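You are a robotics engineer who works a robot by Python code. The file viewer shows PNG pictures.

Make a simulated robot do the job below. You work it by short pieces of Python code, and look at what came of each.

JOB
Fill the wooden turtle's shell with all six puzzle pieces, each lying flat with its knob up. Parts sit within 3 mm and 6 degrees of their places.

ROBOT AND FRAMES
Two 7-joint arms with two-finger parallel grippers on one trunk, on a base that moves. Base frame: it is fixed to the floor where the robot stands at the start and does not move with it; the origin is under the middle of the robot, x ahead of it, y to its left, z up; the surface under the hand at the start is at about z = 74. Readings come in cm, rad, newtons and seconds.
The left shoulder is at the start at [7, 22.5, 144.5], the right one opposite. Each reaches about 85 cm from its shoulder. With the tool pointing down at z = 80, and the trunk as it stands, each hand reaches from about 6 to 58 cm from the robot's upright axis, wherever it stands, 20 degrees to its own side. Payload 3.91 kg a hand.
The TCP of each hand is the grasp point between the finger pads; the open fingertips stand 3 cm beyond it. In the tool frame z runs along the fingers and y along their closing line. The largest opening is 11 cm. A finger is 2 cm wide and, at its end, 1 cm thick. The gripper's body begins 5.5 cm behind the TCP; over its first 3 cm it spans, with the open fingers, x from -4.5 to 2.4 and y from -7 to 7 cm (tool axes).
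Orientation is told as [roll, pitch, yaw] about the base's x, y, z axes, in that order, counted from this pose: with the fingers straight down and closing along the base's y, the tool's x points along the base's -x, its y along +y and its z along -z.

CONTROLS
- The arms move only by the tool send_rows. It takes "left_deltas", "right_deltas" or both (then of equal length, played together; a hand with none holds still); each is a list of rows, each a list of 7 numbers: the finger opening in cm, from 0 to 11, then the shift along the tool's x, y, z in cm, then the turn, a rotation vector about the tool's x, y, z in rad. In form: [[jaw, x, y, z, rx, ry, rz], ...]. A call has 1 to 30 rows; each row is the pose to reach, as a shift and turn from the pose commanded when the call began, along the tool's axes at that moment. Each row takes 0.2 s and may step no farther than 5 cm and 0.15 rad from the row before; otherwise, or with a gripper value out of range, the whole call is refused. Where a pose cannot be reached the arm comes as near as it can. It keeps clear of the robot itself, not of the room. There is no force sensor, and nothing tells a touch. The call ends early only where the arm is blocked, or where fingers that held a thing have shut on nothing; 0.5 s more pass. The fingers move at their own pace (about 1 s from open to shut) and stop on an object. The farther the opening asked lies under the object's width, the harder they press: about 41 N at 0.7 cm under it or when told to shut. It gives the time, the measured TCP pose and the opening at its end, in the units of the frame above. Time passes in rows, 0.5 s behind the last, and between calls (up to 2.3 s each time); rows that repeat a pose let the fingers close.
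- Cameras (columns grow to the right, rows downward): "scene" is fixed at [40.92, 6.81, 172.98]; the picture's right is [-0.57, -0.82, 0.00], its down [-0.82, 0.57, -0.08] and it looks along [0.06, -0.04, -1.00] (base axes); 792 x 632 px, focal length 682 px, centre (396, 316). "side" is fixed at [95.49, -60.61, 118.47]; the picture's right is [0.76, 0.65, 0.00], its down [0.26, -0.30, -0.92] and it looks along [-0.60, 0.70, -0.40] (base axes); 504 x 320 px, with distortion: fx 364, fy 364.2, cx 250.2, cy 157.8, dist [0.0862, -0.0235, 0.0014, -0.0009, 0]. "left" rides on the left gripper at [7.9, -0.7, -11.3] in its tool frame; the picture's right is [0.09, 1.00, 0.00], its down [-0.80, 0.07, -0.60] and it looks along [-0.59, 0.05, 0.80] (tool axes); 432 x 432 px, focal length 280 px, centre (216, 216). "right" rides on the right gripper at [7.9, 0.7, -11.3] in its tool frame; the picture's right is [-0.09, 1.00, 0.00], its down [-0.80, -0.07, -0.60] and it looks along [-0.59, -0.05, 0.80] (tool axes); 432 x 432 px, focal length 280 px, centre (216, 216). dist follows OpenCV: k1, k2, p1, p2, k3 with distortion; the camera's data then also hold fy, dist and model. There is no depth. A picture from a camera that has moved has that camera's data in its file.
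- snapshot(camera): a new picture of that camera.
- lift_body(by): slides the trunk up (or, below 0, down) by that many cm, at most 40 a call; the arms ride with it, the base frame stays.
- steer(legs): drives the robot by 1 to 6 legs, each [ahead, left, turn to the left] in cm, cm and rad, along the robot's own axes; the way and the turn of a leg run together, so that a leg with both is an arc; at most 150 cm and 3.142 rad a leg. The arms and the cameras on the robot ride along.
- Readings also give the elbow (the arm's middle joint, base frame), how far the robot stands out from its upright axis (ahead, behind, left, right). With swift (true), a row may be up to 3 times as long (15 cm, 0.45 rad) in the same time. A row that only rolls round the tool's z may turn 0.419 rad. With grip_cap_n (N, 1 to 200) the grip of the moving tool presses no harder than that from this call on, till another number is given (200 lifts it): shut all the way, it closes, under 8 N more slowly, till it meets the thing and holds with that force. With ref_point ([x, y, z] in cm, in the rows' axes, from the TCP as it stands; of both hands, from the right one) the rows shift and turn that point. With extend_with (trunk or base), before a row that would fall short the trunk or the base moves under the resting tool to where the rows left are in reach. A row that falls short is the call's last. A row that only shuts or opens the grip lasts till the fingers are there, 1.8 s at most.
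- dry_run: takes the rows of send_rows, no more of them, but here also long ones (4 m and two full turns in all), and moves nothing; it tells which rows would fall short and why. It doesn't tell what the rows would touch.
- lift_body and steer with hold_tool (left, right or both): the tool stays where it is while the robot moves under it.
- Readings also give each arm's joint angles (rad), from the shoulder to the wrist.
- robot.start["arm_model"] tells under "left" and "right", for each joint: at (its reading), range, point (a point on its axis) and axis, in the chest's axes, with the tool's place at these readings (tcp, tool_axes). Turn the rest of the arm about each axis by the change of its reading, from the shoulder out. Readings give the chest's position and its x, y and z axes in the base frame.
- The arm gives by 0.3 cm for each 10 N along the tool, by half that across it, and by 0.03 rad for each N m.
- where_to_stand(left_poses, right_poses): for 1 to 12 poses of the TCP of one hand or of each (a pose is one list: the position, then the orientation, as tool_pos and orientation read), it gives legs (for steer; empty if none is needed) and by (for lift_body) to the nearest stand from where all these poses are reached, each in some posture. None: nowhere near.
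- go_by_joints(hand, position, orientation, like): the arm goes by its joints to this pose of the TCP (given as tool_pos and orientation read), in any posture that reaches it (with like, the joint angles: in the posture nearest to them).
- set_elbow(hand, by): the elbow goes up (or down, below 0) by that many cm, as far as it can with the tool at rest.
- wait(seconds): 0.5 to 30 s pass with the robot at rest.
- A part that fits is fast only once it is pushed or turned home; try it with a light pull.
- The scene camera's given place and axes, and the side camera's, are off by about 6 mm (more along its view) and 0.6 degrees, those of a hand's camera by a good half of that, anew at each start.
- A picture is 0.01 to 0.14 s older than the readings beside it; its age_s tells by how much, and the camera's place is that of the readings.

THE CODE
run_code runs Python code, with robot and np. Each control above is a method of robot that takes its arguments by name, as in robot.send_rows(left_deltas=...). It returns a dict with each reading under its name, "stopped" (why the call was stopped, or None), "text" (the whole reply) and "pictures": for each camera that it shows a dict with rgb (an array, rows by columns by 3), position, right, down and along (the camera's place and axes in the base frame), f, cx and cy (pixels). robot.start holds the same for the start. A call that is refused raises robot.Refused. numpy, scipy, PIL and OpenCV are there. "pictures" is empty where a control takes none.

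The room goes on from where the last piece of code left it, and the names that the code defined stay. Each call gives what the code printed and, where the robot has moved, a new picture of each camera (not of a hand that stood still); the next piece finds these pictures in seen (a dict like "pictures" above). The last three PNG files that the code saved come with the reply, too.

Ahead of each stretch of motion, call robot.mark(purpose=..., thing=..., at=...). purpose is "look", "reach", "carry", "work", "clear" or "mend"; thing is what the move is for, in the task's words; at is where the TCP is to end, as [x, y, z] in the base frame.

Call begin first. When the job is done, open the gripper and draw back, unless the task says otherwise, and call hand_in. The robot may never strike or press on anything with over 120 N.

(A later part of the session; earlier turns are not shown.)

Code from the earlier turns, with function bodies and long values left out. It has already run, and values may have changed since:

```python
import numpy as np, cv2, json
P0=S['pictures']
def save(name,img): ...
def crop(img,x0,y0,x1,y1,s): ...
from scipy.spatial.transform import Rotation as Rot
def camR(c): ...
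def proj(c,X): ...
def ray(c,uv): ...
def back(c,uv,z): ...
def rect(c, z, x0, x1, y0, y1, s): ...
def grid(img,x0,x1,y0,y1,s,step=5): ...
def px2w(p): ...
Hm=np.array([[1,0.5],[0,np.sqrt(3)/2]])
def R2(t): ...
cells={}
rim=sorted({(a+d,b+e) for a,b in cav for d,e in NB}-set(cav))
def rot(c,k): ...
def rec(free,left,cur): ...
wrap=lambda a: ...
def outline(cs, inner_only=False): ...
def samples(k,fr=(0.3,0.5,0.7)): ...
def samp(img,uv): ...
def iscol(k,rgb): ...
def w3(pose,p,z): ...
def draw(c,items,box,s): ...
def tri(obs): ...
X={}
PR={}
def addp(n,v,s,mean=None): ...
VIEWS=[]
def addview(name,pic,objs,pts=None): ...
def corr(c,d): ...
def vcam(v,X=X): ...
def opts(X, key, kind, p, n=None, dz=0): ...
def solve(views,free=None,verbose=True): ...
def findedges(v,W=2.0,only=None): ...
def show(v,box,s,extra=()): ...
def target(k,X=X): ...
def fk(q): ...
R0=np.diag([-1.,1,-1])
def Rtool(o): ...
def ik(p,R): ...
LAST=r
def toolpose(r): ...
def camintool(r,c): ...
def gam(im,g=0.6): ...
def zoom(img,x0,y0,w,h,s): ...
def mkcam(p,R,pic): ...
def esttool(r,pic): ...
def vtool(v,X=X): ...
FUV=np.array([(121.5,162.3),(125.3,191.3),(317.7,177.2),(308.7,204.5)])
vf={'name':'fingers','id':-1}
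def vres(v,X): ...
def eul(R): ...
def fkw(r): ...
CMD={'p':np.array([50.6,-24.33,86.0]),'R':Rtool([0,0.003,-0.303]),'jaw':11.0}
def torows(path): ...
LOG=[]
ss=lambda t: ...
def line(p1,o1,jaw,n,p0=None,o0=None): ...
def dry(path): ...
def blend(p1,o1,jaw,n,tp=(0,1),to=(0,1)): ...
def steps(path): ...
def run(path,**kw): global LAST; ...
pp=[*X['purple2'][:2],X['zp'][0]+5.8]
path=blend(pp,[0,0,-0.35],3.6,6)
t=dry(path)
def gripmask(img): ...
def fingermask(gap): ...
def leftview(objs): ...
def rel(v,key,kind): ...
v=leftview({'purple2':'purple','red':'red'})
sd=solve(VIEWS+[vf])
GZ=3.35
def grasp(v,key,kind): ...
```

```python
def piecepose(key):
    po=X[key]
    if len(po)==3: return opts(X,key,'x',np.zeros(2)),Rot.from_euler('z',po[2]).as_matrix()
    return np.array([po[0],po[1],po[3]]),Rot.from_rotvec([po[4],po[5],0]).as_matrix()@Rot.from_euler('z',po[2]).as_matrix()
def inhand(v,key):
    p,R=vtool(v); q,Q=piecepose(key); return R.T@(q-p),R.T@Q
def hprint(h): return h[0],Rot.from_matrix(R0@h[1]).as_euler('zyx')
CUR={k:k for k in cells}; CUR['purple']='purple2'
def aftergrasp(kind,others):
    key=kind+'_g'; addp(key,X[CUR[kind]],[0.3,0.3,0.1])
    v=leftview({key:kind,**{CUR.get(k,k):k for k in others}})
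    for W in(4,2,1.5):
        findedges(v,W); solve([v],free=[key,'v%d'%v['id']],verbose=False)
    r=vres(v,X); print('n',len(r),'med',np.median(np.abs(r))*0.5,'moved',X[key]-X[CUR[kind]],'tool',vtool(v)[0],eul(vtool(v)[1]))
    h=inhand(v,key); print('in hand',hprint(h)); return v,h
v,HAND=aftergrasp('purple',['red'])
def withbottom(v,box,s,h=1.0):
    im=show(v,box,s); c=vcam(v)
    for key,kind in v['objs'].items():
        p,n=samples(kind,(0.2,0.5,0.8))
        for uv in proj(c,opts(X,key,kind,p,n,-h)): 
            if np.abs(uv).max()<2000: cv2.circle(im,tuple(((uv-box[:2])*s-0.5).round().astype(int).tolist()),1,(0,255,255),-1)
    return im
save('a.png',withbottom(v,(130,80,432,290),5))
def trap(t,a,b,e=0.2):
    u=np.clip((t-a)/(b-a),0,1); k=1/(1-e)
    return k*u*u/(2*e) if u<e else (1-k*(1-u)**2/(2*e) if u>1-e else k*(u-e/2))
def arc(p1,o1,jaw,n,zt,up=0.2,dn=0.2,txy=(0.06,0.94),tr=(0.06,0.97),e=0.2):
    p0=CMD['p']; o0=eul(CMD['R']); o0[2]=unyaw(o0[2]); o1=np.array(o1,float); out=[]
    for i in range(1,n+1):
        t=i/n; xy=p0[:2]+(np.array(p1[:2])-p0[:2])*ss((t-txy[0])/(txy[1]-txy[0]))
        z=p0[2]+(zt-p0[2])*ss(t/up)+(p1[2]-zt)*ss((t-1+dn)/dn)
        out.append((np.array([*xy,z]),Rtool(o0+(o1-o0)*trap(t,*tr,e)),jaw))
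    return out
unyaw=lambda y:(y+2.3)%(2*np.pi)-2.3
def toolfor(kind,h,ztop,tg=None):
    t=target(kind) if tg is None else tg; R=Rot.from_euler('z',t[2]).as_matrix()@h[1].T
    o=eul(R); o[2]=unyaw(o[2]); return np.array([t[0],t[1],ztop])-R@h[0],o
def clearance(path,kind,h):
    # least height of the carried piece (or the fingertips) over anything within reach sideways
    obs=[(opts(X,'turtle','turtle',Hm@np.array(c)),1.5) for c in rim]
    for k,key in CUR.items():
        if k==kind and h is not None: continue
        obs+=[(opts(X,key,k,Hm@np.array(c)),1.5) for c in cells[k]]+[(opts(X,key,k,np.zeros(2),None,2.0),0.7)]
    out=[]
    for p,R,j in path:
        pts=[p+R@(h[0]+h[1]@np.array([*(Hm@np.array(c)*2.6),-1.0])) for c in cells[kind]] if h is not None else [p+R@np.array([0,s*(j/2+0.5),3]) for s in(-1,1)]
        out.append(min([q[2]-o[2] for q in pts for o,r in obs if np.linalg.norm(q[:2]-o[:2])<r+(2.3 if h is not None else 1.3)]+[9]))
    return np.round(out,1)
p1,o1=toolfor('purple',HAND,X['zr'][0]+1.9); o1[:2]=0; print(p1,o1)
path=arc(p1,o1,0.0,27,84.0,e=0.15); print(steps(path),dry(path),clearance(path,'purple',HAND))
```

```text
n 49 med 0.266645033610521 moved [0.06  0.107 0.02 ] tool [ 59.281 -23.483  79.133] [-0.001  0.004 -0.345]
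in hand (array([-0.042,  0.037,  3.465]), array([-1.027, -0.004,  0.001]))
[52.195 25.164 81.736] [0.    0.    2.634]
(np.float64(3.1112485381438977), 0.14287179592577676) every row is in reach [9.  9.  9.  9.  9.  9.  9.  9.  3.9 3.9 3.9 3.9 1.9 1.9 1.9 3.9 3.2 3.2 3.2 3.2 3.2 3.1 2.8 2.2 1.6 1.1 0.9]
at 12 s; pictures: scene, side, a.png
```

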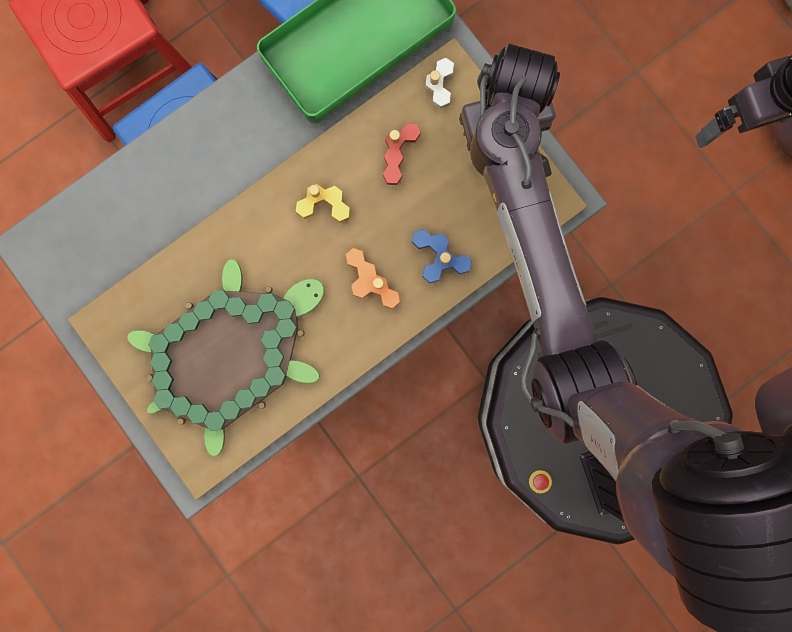

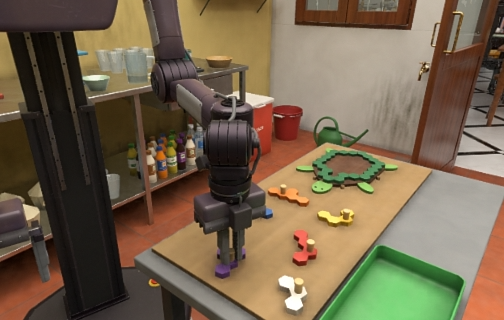

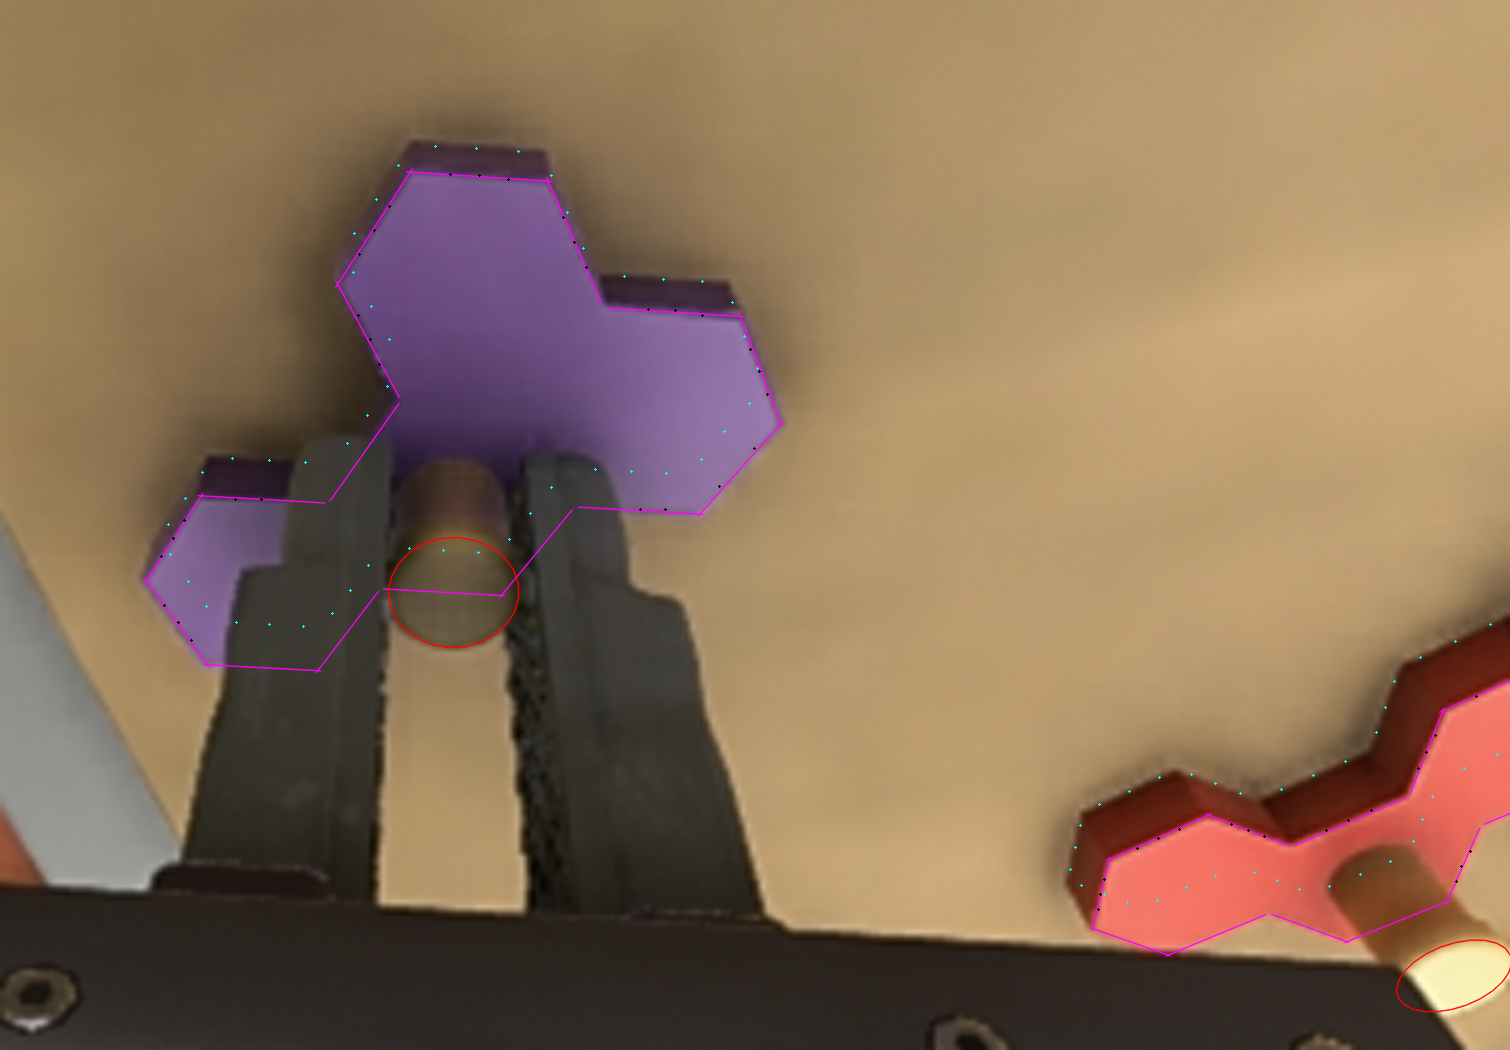

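```python
vg=v
robot.mark(purpose='carry',thing='purple puzzle piece',at=[round(float(p1[0]),2),round(float(p1[1]),2),79.8])
r=run(path)
```

```text
t 18.3 | cmd [52.195 25.164 81.736] [0.    0.    2.634] | read [52.29, 25.31, 81.73] [0.004, 0.002, 2.63] gap 1.33 q [0.113, 0.206, 0.974, 1.396, 0.38, -1.635, 1.564] trunk [-79.0, 15.0]
at 18 s; pictures: scene, left, side
```

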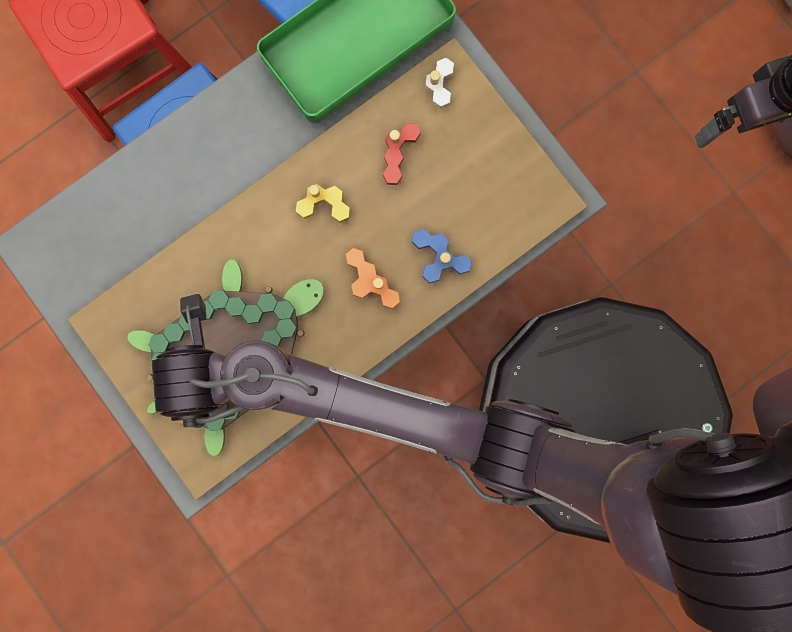

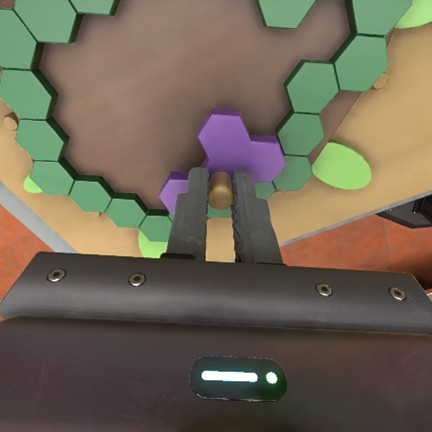

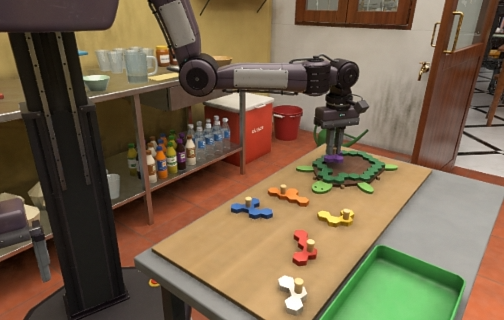

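```python
for c in('scene','side','left','right'): addp('b_'+c,[0,0],0.3)
def _vres(v,X):
    c=vcam(v,X); r=[]
    for key,kind,p,knob,uv,sg in v['pts']:
        r.append((proj(c,opts(X,key,kind,np.array(p,float),None,X['hk'][0] if knob else 0))-uv)/sg)
    for key,kind,p,n,uv,nn in v['edges']:
        r.append((np.sum((proj(c,opts(X,key,kind,p,n))-uv)*nn,-1)+X['b_'+v['name']][int(kind=='turtle')])/0.5)
    return np.concatenate(r) if r else np.zeros(0)
HEX=np.array([[np.cos(a),np.sin(a)] for a in np.radians(30+60*np.arange(6))])/np.sqrt(3)
def objmask(v,key,kind,body=True,d=7):
    m=np.zeros(v['pic']['rgb'].shape[:2],np.uint8); c=vcam(v)
    if body:
        for ce in cells[kind]:
            q=np.vstack([opts(X,key,kind,Hm@np.array(ce)+HEX,None,dz) for dz in(0,-1)]); cv2.fillConvexPoly(m,cv2.convexHull(proj(c,q).astype(np.int32)),1)
    q=np.vstack([opts(X,key,kind,HEX*0.52,None,dz) for dz in(0,2)])
    if ((q-c['position'])@c['along']).min()>3: cv2.fillConvexPoly(m,cv2.convexHull(proj(c,q).astype(np.int32)),1)
    return cv2.dilate(m,np.ones((d,d),np.uint8))>0
def fitview(v,free,held=None,Ws=(5,3,2,1.5)):
    fm=v.get('fm',v.get('mask',np.zeros(v['pic']['rgb'].shape[:2],bool))); v['fm']=fm
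    for W in Ws:
        m=fm.copy()
        for key,kind in v['objs'].items():
            if kind!='turtle': m|=objmask(v,key,kind,key==held,9 if key==held else 3)
        v['mask']=m; findedges(v,W)
        if held: v['mask']=fm; findedges(v,W,[held])
        sd=solve([v],free=free+['v%d'%v['id']],verbose=False)
    r=vres(v,X); print('edges',{e[0]:len(e[2]) for e in v['edges']},'med px',(np.median(np.abs(r))*0.5).round(2)); return sd
def hoverview(kind,h,others=(),free=()):
    v=leftview({'turtle':'turtle',**{CUR[k]:k for k in others}}); n='v%d'%v['id']; PR[n][1][:3]=0.1; PR[n][1][3:]=0.002
    key='%s_h%d'%(kind,v['id']); v['objs'][key]=kind
    for it in range(2):
        p,R=vtool(v); q=p+R@h[0]; e=Rot.from_matrix(R@h[1]).as_euler('zyx')
        addp(key,[q[0],q[1],e[0],q[2],e[2],e[1]],[0.1,0.1,0.03,0.015,0.004,0.004])
        fitview(v,[key]+list(free),key,(6,4,2) if it==0 else (2,1.5))
    h2=inhand(v,key); print('tool',vtool(v)[0],eul(vtool(v)[1]),'in hand',hprint(h2),'before',hprint(h))
    print('piece',X[key],'target',target(kind)); return v,key,h2
v,key,h2=hoverview('purple',HAND)
sd=solve(VIEWS+[vf],verbose=False)
for n in ['a','zp','zr','g','gr','hk','b_left','b_scene','b_side','turtle','cam_left','v%d'%v['id'],key]: print(n,X[n],sd[n])
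print(hprint(inhand(vg,'purple_g')),hprint(inhand(v,key)),target('purple'))
save('a.png',withbottom(v,(0,0,432,270),4))
```

```text
edges {'turtle': 138, 'purple_h10': 30} med px 0.2
edges {'turtle': 138, 'purple_h10': 31} med px 0.21
tool [52.475 25.285 81.638] [0.004 0.004 2.631] in hand (array([-0.034,  0.029,  3.454]), array([-1.03 , -0.005, -0.001])) before (array([-0.042,  0.037,  3.465]), array([-1.027, -0.004,  0.001]))
piece [52.439 25.257  1.601 78.184 -0.002  0.002] target [52.155 25.149  1.607]
a [2.601] [0.004]
zp [75.524] [0.045]
zr [76.237] [0.042]
g [0.104] [0.007]
gr [0.068] [0.005]
hk [1.953] [0.023]
b_left [0.296 0.226] [0.072 0.057]
b_scene [0.206 0.064] [0.055 0.046]
b_side [0.225 0.155] [0.038 0.036]
turtle [56.304 33.154 -1.533] [0.059 0.065 0.001]
cam_left [-0.236 -0.313  0.075  0.003  0.     0.001] [0.026 0.031 0.048 0.001 0.001 0.001]
v10 [-0.059 -0.184  0.053  0.     0.     0.001] [0.06  0.051 0.05  0.001 0.001 0.001]
purple_h10 [52.446 25.271  1.603 78.181 -0.003  0.002] [0.053 0.055 0.004 0.015 0.004 0.004]
(array([-0.037,  0.028,  3.531]), array([-1.027, -0.004,  0.001])) (array([0.009, 0.017, 3.421]), array([-1.028, -0.004,  0.   ])) [52.098 25.186  1.609]
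at 18 s; pictures: a.png
```

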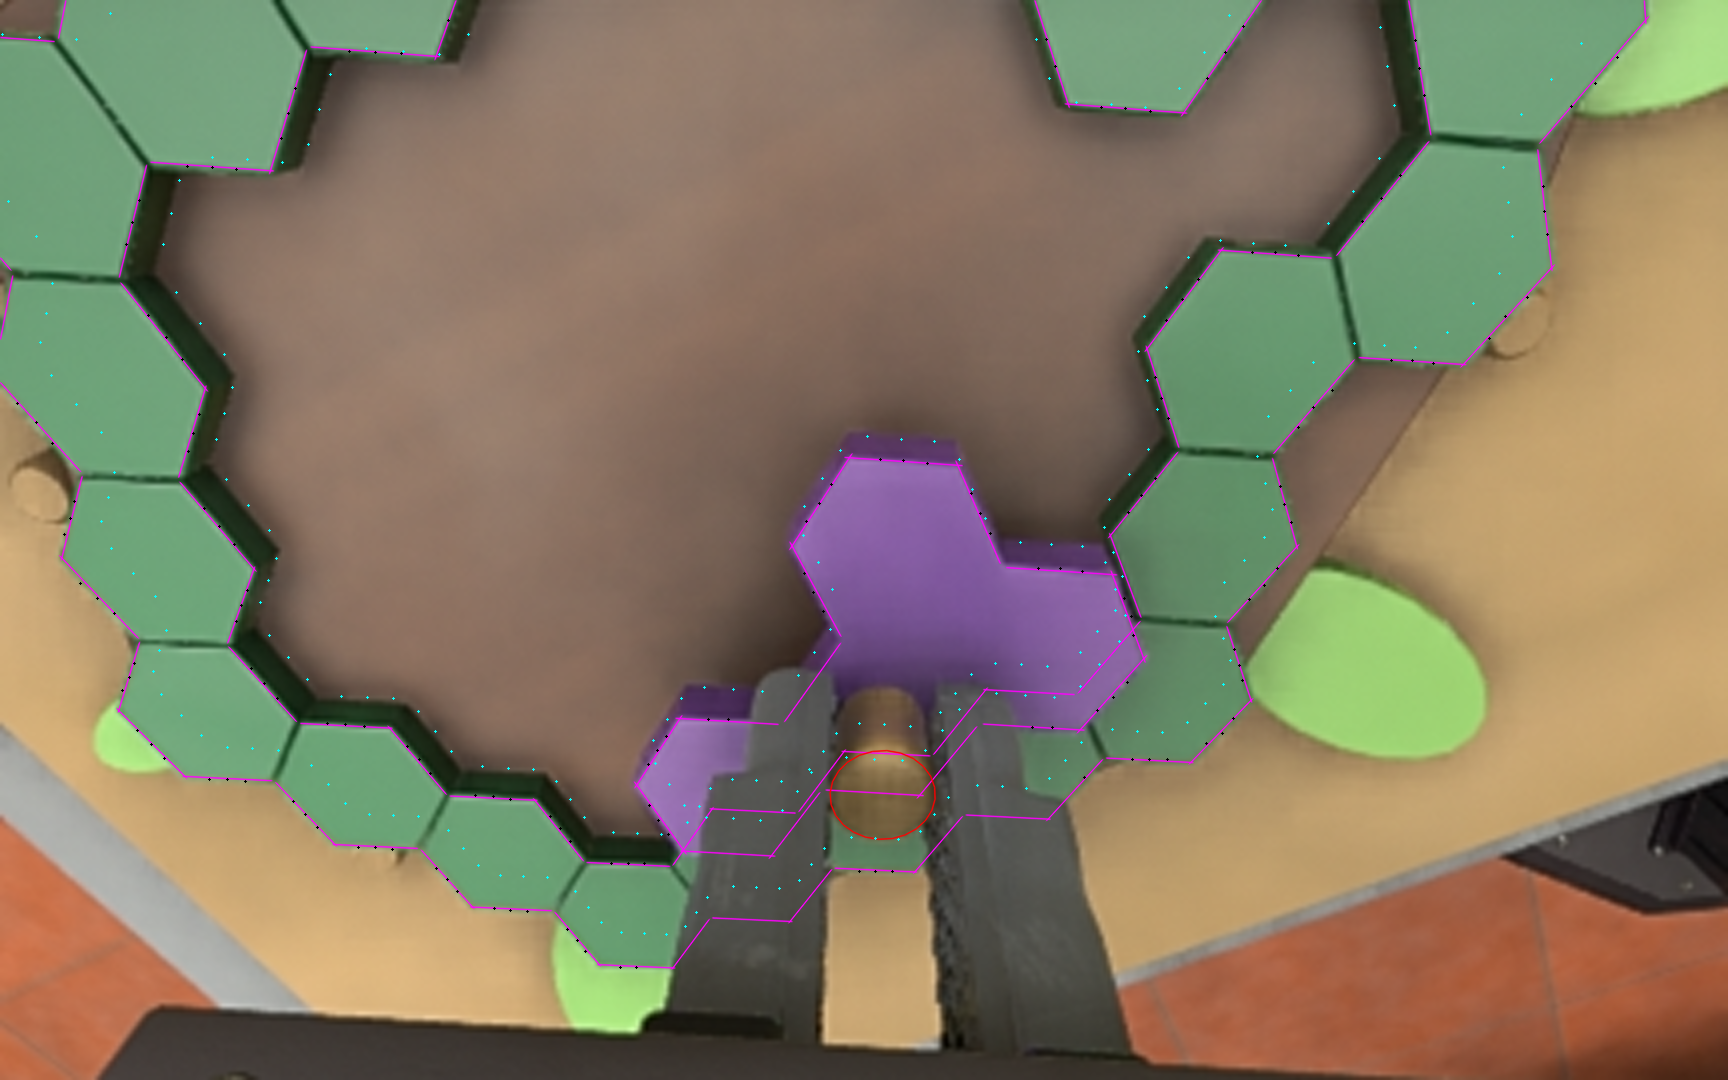

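```python
addp('fx',0,0.06)
def vres(v,X):
    if v['name']!='fingers': return _vres(v,X)
    w,z,y=X['fing']; c=corr(mkcam(np.zeros(3),np.eye(3),P0['left']),X['cam_left'])
    return ((proj(c,np.array([[w,-y,z],[-w,-y,z],[w,y,z],[-w,y,z]])+[X['fx'][0],0,0])-FUV)/0.5).ravel()
def gsolve():
    vv=[dict(v,edges=[e for e in v['edges'] if len(X[e[0]])==3]) for v in VIEWS]
    sd=solve(vv+[vf],free=[n for n in X if '_h' not in n],verbose=False)
    for n in ['a','zp','zr','zin','g','gr','fx','b_left','turtle','cam_left']:
        if n in X: print(n,X[n],sd[n])
gsolve()
HAND=inhand(vg,'purple_g')
def refit(v,key,kind,h,free=()):
    p,R=vtool(v); q=p+R@h[0]; e=Rot.from_matrix(R@h[1]).as_euler('zyx')
    addp(key,[q[0],q[1],e[0],q[2],e[2],e[1]],[0.1,0.1,0.03,0.015,0.004,0.004])
    fitview(v,[key]+list(free),key,(2,1.5)); h2=inhand(v,key)
    print('tool',vtool(v)[0],eul(vtool(v)[1]),'in hand',hprint(h2),'before',hprint(h)); print('piece',X[key],'target',target(kind)); return h2
h2=refit(v,key,'purple',HAND)
for u in VIEWS:
    if 'cmd' in u: print(u['id'],vtool(u)[0]-u['cmd']['p'],eul(vtool(u)[1])-eul(u['cmd']['R']),X['v%d'%u['id']])
```

```text
a [2.598] [0.005]
zp [75.691] [0.084]
zr [76.414] [0.086]
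g [0.11] [0.007]
gr [0.068] [0.005]
fx [0.019] [0.044]
b_left [0.334 0.229] [0.074 0.057]
turtle [56.287 33.103 -1.534] [0.07  0.081 0.001]
cam_left [-0.23  -0.29  -0.04   0.003 -0.     0.002] [0.027 0.049 0.066 0.001 0.001 0.001]
edges {'turtle': 138, 'purple_h10': 30} med px 0.17
tool [52.368 25.298 81.65 ] [0.003 0.004 2.631] in hand (array([0.043, 0.013, 3.372]), array([-1.03 , -0.005, -0.   ])) before (array([0.034, 0.023, 3.387]), array([-1.028, -0.004,  0.001]))
piece [52.405 25.249  1.601 78.278 -0.002  0.003] target [52.079 25.149  1.608]
8 [ 0.014  0.087 -0.016] [-0.001  0.004 -0.003] [ 0.063 -0.012  0.005  0.001  0.     0.   ]
9 [0.044 0.191 0.075] [-0.001  0.004  0.005] [-0.029  0.057 -0.081 -0.    -0.     0.   ]
10 [ 0.173  0.134 -0.086] [ 0.003  0.004 -0.003] [-0.016 -0.107  0.051  0.     0.     0.001]
at 18 s; pictures: none, as the robot has not moved
```

```python
def corrected(v,h,kind,ztop,tg=None,tilt=0.7):
    p1,o1=toolfor(kind,h,ztop,tg); p,R=vtool(v); o=eul(R); oc=eul(CMD['R'])
    t=target(kind) if tg is None else tg
    R1=Rtool([0,0,o1[2]]); p1=np.array([t[0],t[1],ztop])-R1@h[0]
    do=np.array([-o[0]*tilt,-o[1]*tilt,wrap(o1[2]-o[2])])
    return CMD['p']+p1-p,oc+do
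p1,o1=corrected(v,h2,'purple',X['zr'][0]+1.25); print(p1-CMD['p'],o1-eul(CMD['R']))
r=run(blend(p1,o1,0.0,3))
v,key,h2=hoverview('purple',HAND)
```

```text
[-0.319 -0.117 -0.614] [-0.002 -0.003  0.007]
t 19.2 | cmd [51.875 25.047 81.122] [-0.002 -0.003  2.641] | read [51.93, 25.16, 81.22] [-0.008, 0.0, 2.64] gap 1.33 q [0.108, 0.188, 0.981, 1.401, 0.386, -1.613, 1.564] trunk [-79.0, 15.0]
edges {'turtle': 125, 'purple_h11': 31} med px 0.16
edges {'turtle': 125, 'purple_h11': 31} med px 0.17
tool [51.978 25.166 81.032] [-0.005  0.004  2.639] in hand (array([0.042, 0.014, 3.372]), array([-1.03 , -0.005,  0.   ])) before (array([0.034, 0.023, 3.387]), array([-1.028, -0.004,  0.001]))
piece [52.028 25.141  1.609 77.66   0.005 -0.001] target [52.079 25.149  1.608]
at 19 s; pictures: scene, left, side
```

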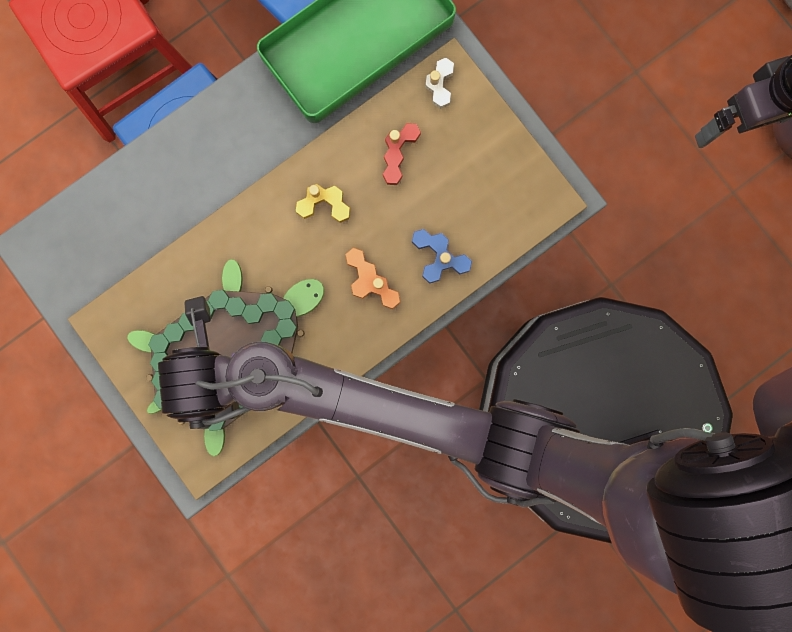

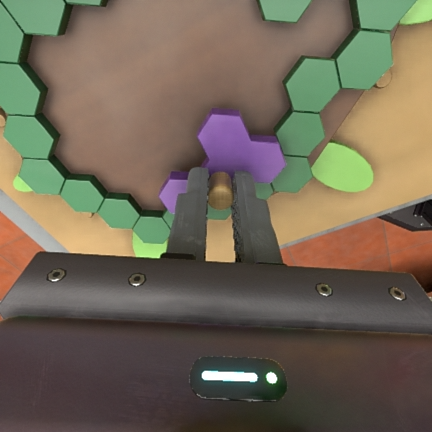

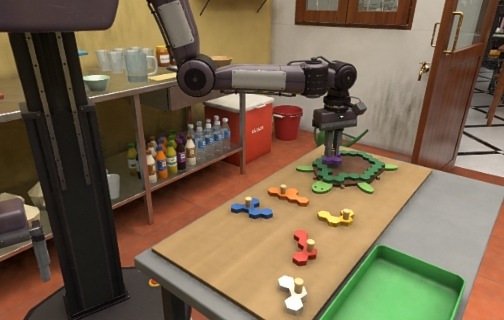

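```python
p1,o1=corrected(v,h2,'purple',X['zr'][0]+0.08,tilt=0.3); print(p1-CMD['p'],o1-eul(CMD['R']))
r=run(blend(p1,o1,0.0,4))
v,key,h2=hoverview('purple',HAND)
save('a.png',show(v,(100,50,370,270),5))
```

```text
[ 0.071  0.015 -1.166] [ 0.001 -0.001 -0.001]
t 20.2 | cmd [51.947 25.062 79.956] [-0.001 -0.004  2.64 ] | read [52.06, 25.11, 80.08] [-0.003, 0.0, 2.64] gap 1.33 q [0.119, 0.188, 0.986, 1.365, 0.384, -1.583, 1.56] trunk [-79.0, 15.0]
edges {'turtle': 123, 'purple_h12': 31} med px 0.17
edges {'turtle': 121, 'purple_h12': 31} med px 0.18
tool [52.066 25.148 79.916] [-0.002  0.003  2.64 ] in hand (array([0.043, 0.026, 3.368]), array([-1.035, -0.006,  0.001])) before (array([0.034, 0.023, 3.387]), array([-1.028, -0.004,  0.001]))
piece [52.103 25.105  1.605 76.548  0.002  0.002] target [52.079 25.149  1.608]
at 20 s; pictures: scene, left, side, a.png
```

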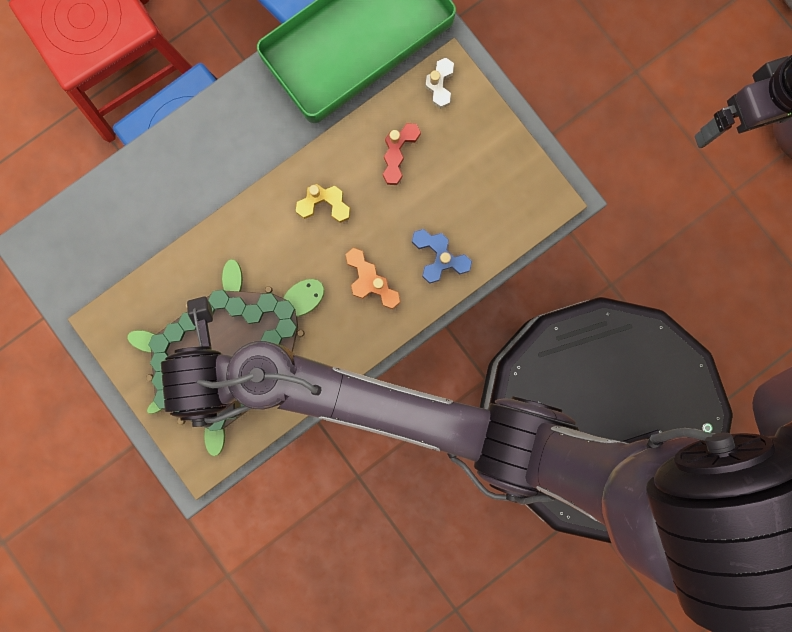

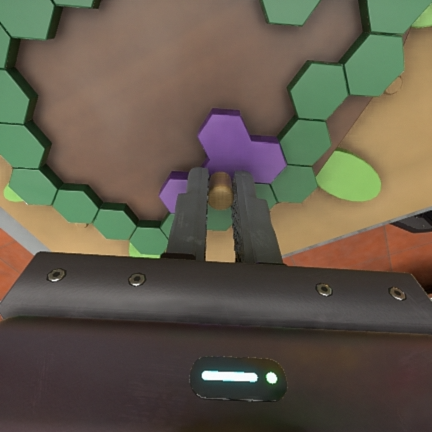

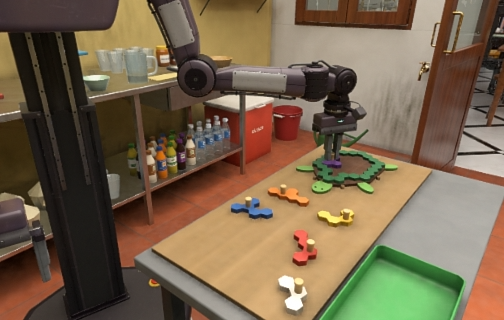

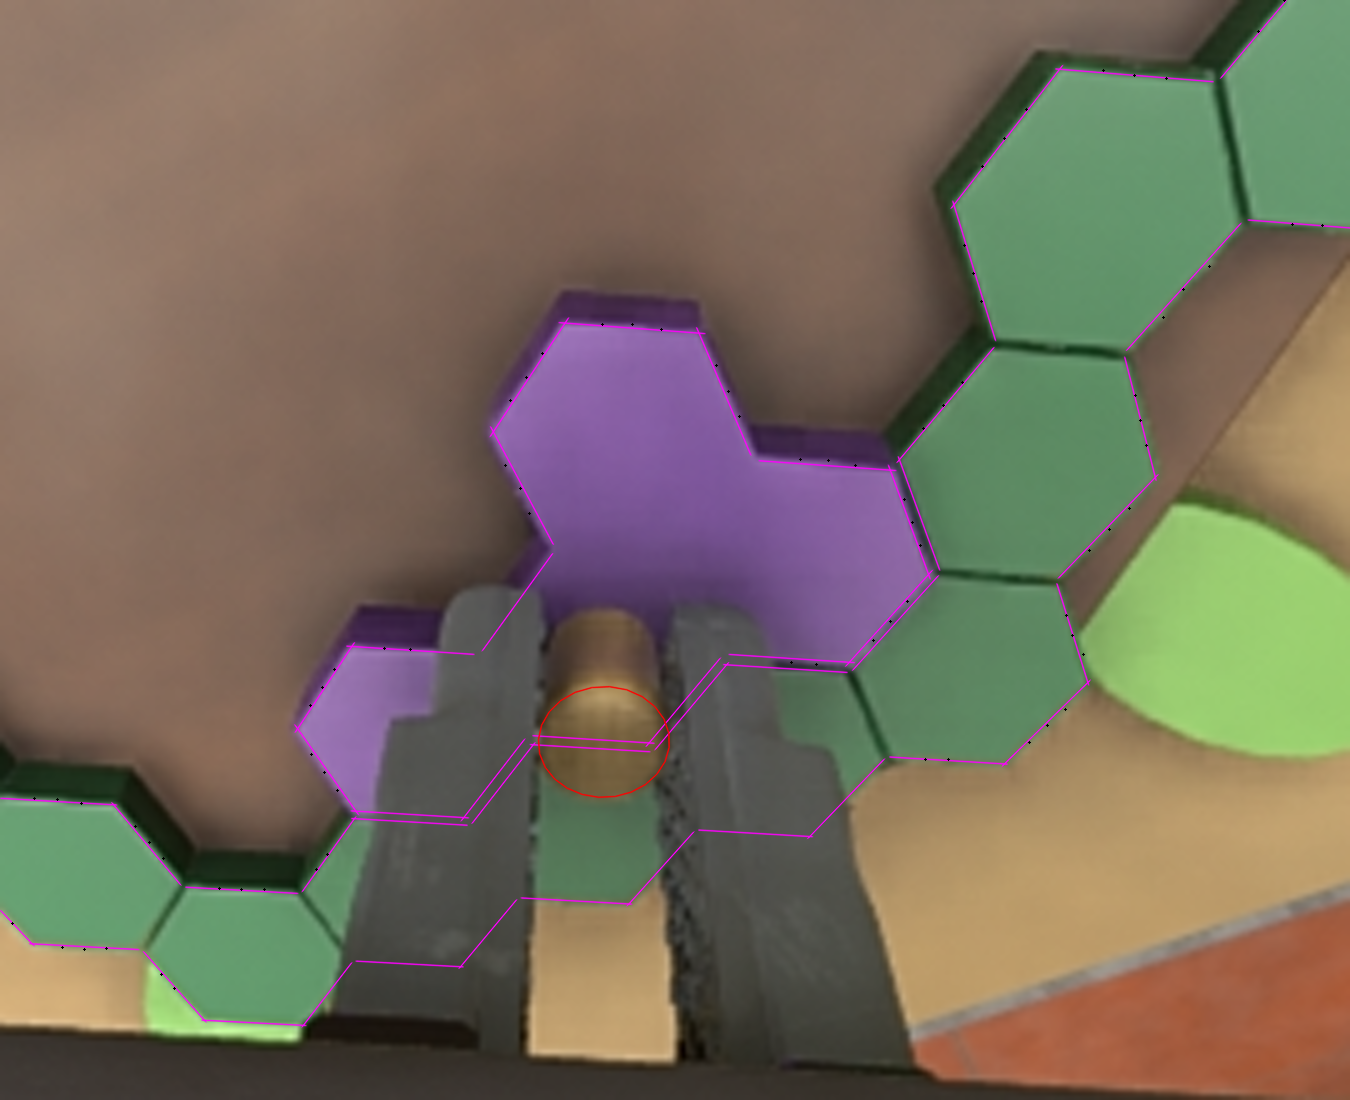

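```python
addp('zin',X['zr'][0]+0.1,0.3)
def blend(p1,o1,jaw,n,tp=(0,1),to=(0,1)):
    p0=CMD['p']; o0=eul(CMD['R']); do=wrap(np.array(o1)-o0); f=lambda t,w:ss((t-w[0])/(w[1]-w[0]))
    return [(p0+(np.array(p1)-p0)*f(i/n,tp),Rtool(o0+do*f(i/n,to)),jaw) for i in range(1,n+1)]
DONE=[]
def release(kind,key,jaw=3.2,up=2.8):
    p=CMD['p']+[0,0,up]
    robot.mark(purpose='clear',thing=kind+' puzzle piece',at=p.round(2).tolist())
    run([(CMD['p'],CMD['R'],jaw)]+blend(p,eul(CMD['R']),jaw,3))
    addp(kind+'_in',X[key][:3],[0.5,0.5,0.2]); CUR[kind]=kind+'_in'; DONE.append(kind)
    v=leftview({'turtle':'turtle',**{CUR[k]:k for k in DONE}}); fitview(v,[CUR[k] for k in DONE])
    for k in DONE: e=X[CUR[k]]-target(k); e[2]=wrap(e[2]); print(k,'off',e)
    return v
def reach(kind,yaw,n,zt=84.0):
    p1=np.array([*X[CUR[kind]][:2],X['zp'][0]+5.8])-[0.05,0.1,0]
    path=arc(p1,[0.001,-0.004,yaw],3.4,n,zt,up=0.25,dn=0.35,txy=(0,0.95),tr=(0,1)); t=dry(path); cl=clearance(path,kind,None); print(steps(path),t,cl)
    assert t.startswith('every') and cl.min()>0.5
    robot.mark(purpose='reach',thing=kind+' puzzle piece',at=[round(float(p1[0]),2),round(float(p1[1]),2),79.05])
    run(path)
vr=release('purple',key)
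save('a.png',show(vr,(0,0,432,270),3))
assert np.abs(X['purple_in'][:2]-target('purple')[:2]).max()<0.15
reach('orange',1.55,13)
```

```text
t 21.8 | cmd [51.947 25.062 82.756] [-0.001 -0.004  2.64 ] | read [52.07, 25.12, 82.78] [-0.003, -0.002, 2.64] gap 3.24 q [0.094, 0.202, 0.958, 1.442, 0.403, -1.665, 1.567] trunk [-79.0, 15.0]
edges {'turtle': 150, 'purple_in': 36} med px 0.2
purple off [ 0.046 -0.041 -0.002]
(np.float64(2.8121891765707545), 0.10476975268196144) every row is in reach [1.5 2.1 4.5 4.5 4.6 4.6 9.  9.  5.2 4.6 3.8 3.1 2.8]
t 25.5 | cmd [52.323  1.796 81.491] [ 0.001 -0.004  1.55 ] | read [52.41, 1.92, 81.45] [0.0, -0.008, 1.553] gap 3.24 q [-0.145, -0.073, 0.504, 1.819, 0.021, -1.655, 1.325] trunk [-79.0, 15.0]
at 26 s; pictures: scene, left, side, a.png
```

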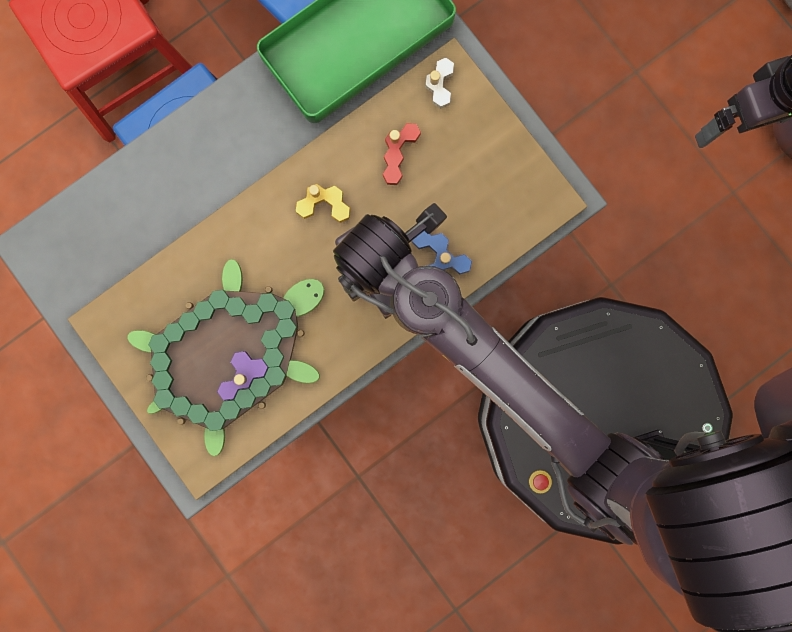

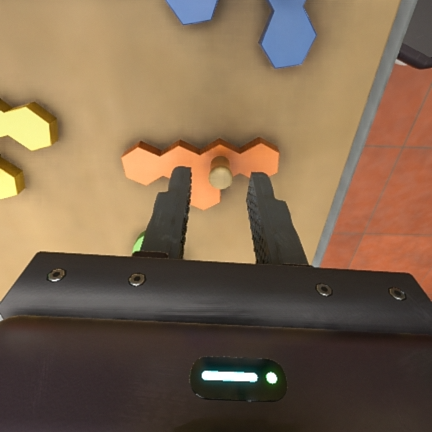

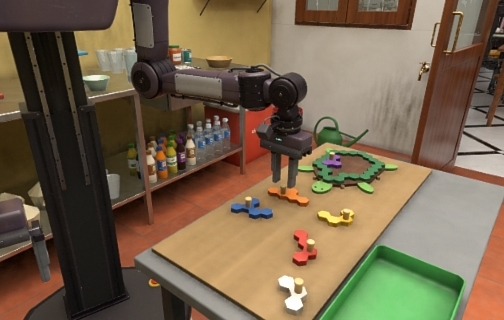

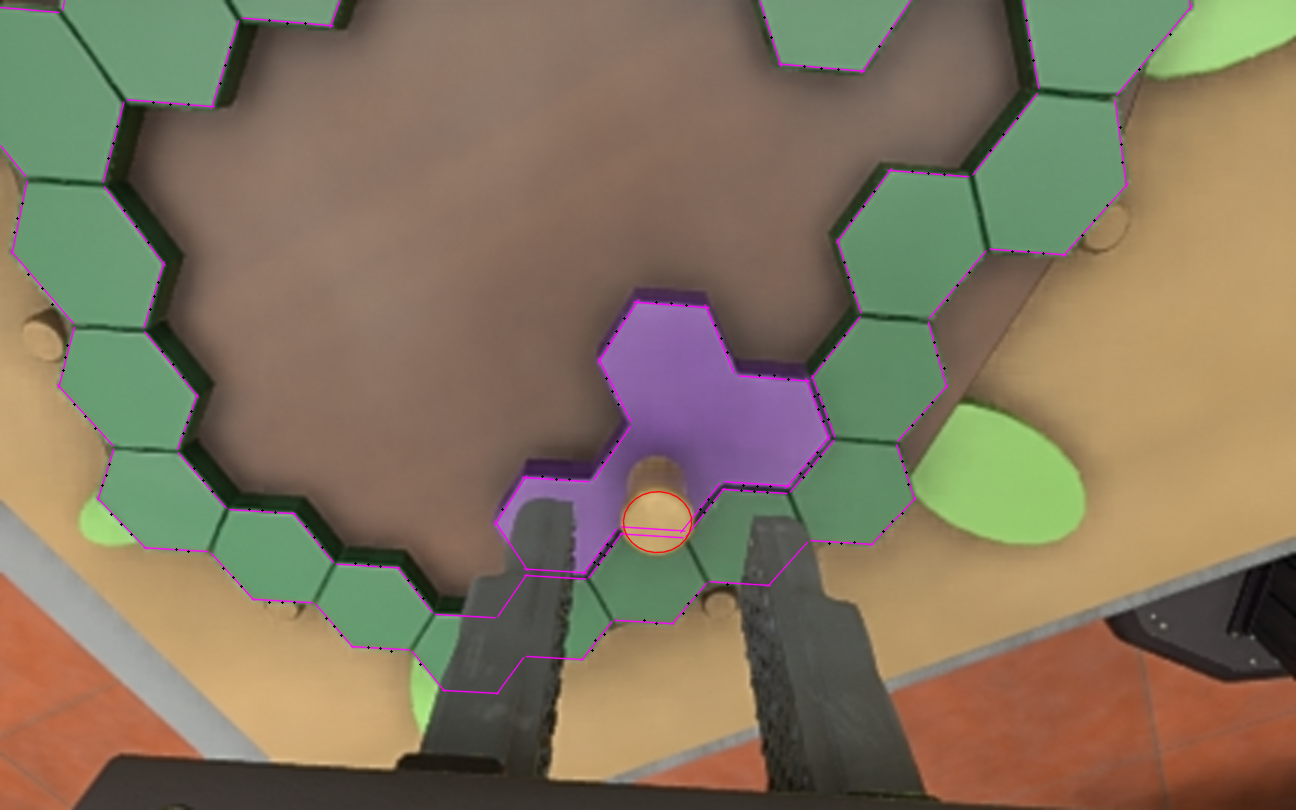

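```python
def sceneview(objs,free=()):
    pic=dict(robot.snapshot(camera='scene')['pictures']['scene']); u=addview('scene',pic,objs); fitview(u,list(free)+['b_scene'],None,(2,1.25)); return u
def report():
    for k in DONE: e=X[CUR[k]]-target(k); e[2]=np.degrees(wrap(e[2])); print(k,'off cm,cm,deg',e)
us=sceneview({'turtle':'turtle','purple_in':'purple'},['purple_in'])
v=leftview({CUR[k]:k for k in('orange','blue','yellow')}); fitview(v,[])
gsolve(); report()
print(vtool(v)[0],eul(vtool(v)[1]),'knob base in tool',rel(v,'orange','orange'))
save('a.png',show(v,(0,0,432,270),3))
```

```text
edges {'turtle': 176, 'purple_in': 30} med px 0.12
edges {'orange': 44, 'blue': 22, 'yellow': 22} med px 0.22
a [2.597] [0.004]
zp [75.726] [0.074]
zr [76.465] [0.074]
zin [76.663] [0.08]
g [0.101] [0.006]
gr [0.071] [0.003]
fx [0.046] [0.038]
b_left [0.292 0.275] [0.066 0.048]
turtle [56.273 33.119 -1.534] [0.046 0.053 0.001]
cam_left [-0.245 -0.305 -0.063  0.004  0.001  0.003] [0.023 0.044 0.059 0.001 0.001 0.001]
purple off cm,cm,deg [ 0.078 -0.039 -0.189]
[52.421  1.869 81.482] [-0.    -0.003  1.553] knob base in tool [-0.031  0.065  5.756]
at 26 s; pictures: a.png
```

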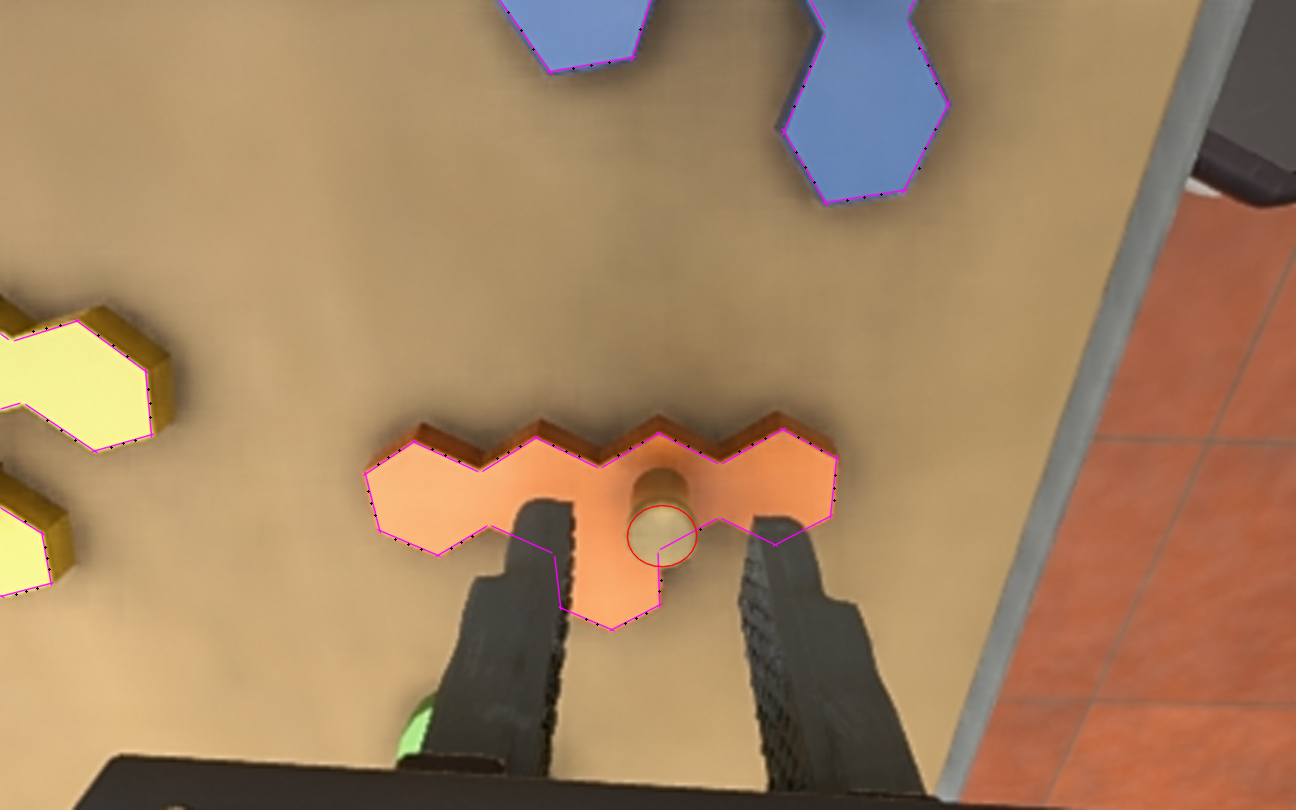

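```python
r=grasp(v,'orange','orange')
vg,HAND=aftergrasp('orange',['blue','yellow'])
save('a.png',withbottom(vg,(60,80,360,270),5))
def plancarry(kind,h,n,zt=84.4,above=1.6,**kw):
    p1,o1=toolfor(kind,h,X['zin'][0]+above); o1[:2]=[0,-0.004]; p1=p1-[0.11,0.09,0]
    path=arc(p1,o1,0.0,n,zt,**kw); t=dry(path); print(p1,o1,steps(path),t,clearance(path,kind,h)); assert t.startswith('every'); return path
path=plancarry('orange',HAND,17,up=0.3,dn=0.27,txy=(0.08,0.85),tr=(0.08,0.88))
```

```text
t 28.3 | cmd [52.256  1.837 79.085] [ 0.001 -0.004  1.55 ] | read [52.3, 1.87, 79.19] [0.001, -0.003, 1.554] gap 1.36 q [-0.141, -0.079, 0.511, 1.752, 0.024, -1.588, 1.314] trunk [-79.0, 15.0]
n 67 med 0.20066314144056935 moved [ 0.051  0.021 -0.002] tool [52.404  1.884 79.043] [-0.     0.002  1.552]
in hand (array([-0.064, -0.002,  3.317]), array([-1.45 , -0.002,  0.   ]))
[56.701 20.045 81.58 ] [ 0.    -0.004  3.058] (np.float64(2.135311081065532), 0.13862173759296087) every row is in reach [9.  9.  9.  9.  9.  9.  3.6 3.6 3.6 3.6 3.4 3.4 3.3 2.6 1.7 0.9 0.6]
at 28 s; pictures: scene, left, side, a.png
```

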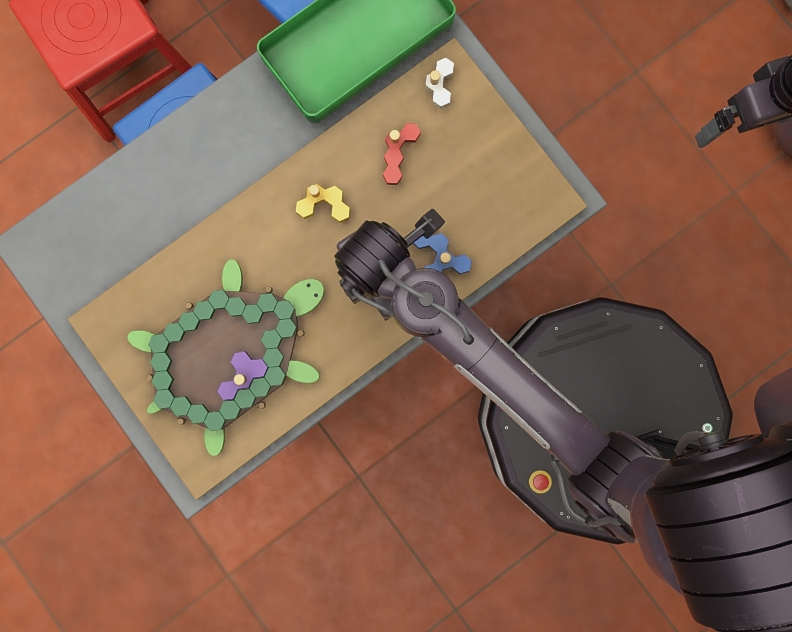

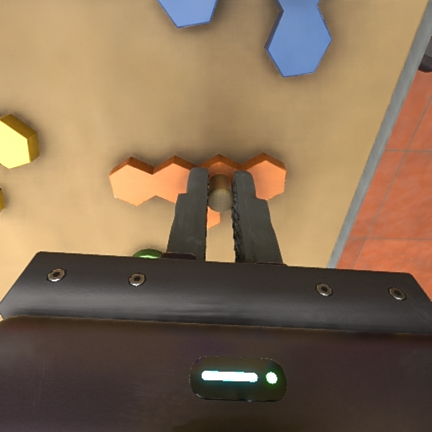

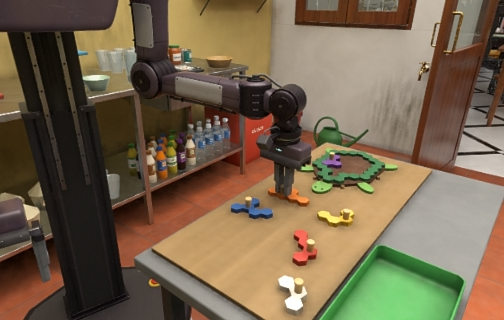

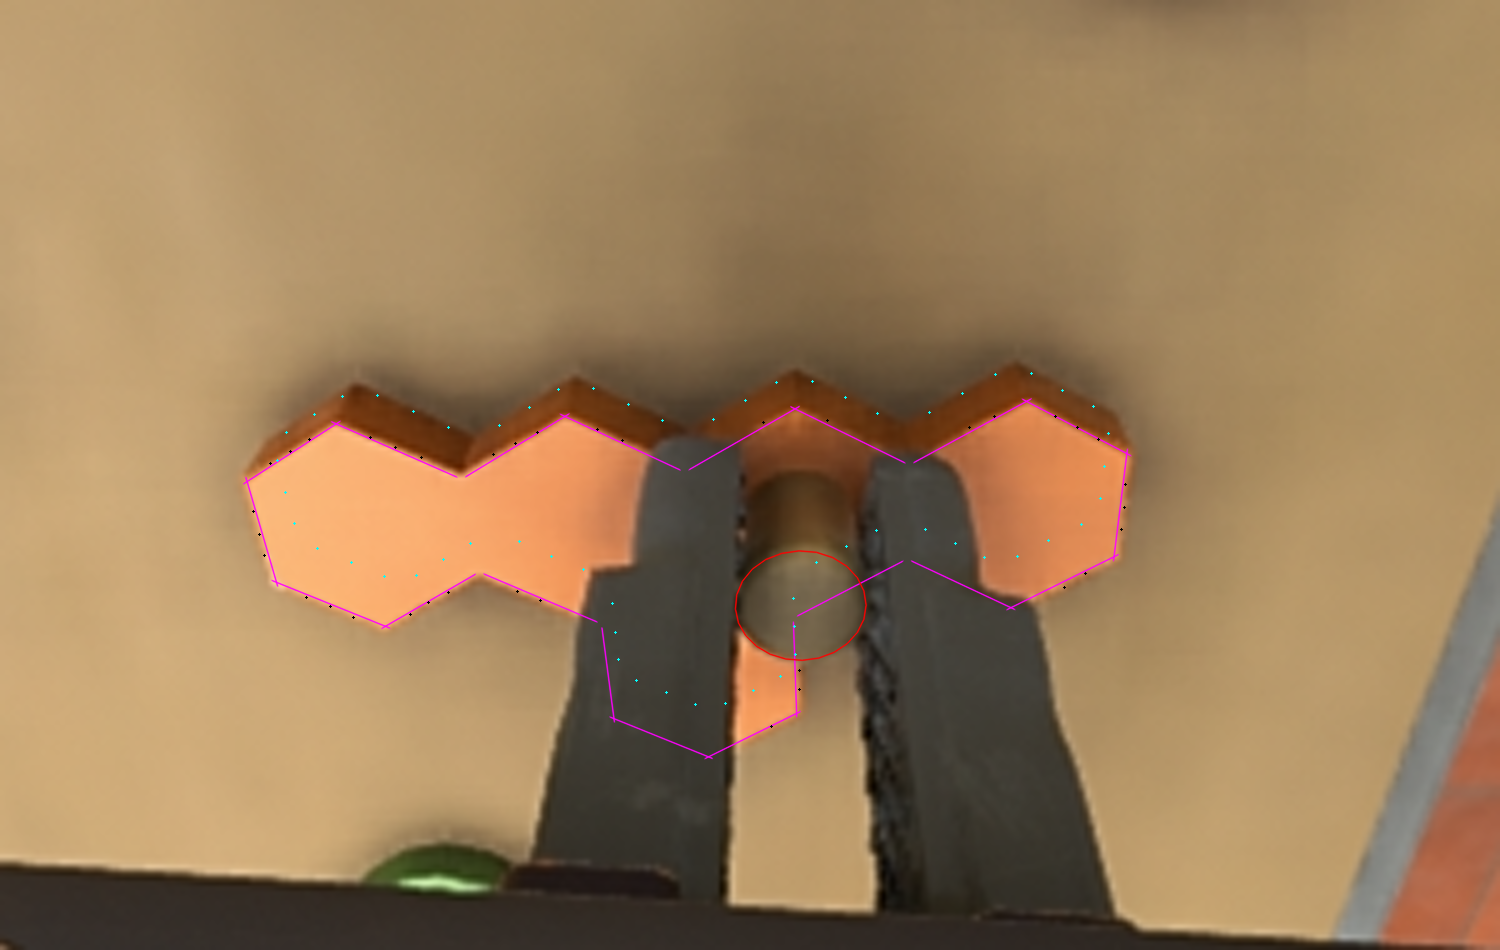

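```python
def carry(kind,path):
    t=target(kind); robot.mark(purpose='carry',thing=kind+' puzzle piece',at=[round(float(t[0]),2),round(float(t[1]),2),80.0]); run(path)
carry('orange',path)
v,key,h2=hoverview('orange',HAND,DONE)
save('a.png',withbottom(v,(0,0,432,270),4))
```

```text
t 32.5 | cmd [56.701 20.045 81.58 ] [ 0.    -0.004  3.058] | read [56.78, 20.32, 81.56] [0.001, 0.0, 3.057] gap 1.36 q [0.164, 0.206, 0.778, 1.356, 0.578, -1.625, 1.983] trunk [-79.0, 15.0]
edges {'turtle': 143, 'purple_in': 18, 'orange_h17': 38} med px 0.17
edges {'turtle': 143, 'purple_in': 18, 'orange_h17': 38} med px 0.17
tool [56.827 20.256 81.533] [-0.002 -0.001  3.057] in hand (array([-0.052,  0.005,  3.299]), array([-1.453, -0.005, -0.003])) before (array([-0.064, -0.002,  3.317]), array([-1.45 , -0.002,  0.   ]))
piece [56.774 20.261  1.604 78.234  0.005  0.006] target [56.753 20.142  1.608]
at 33 s; pictures: scene, left, side, a.png
```

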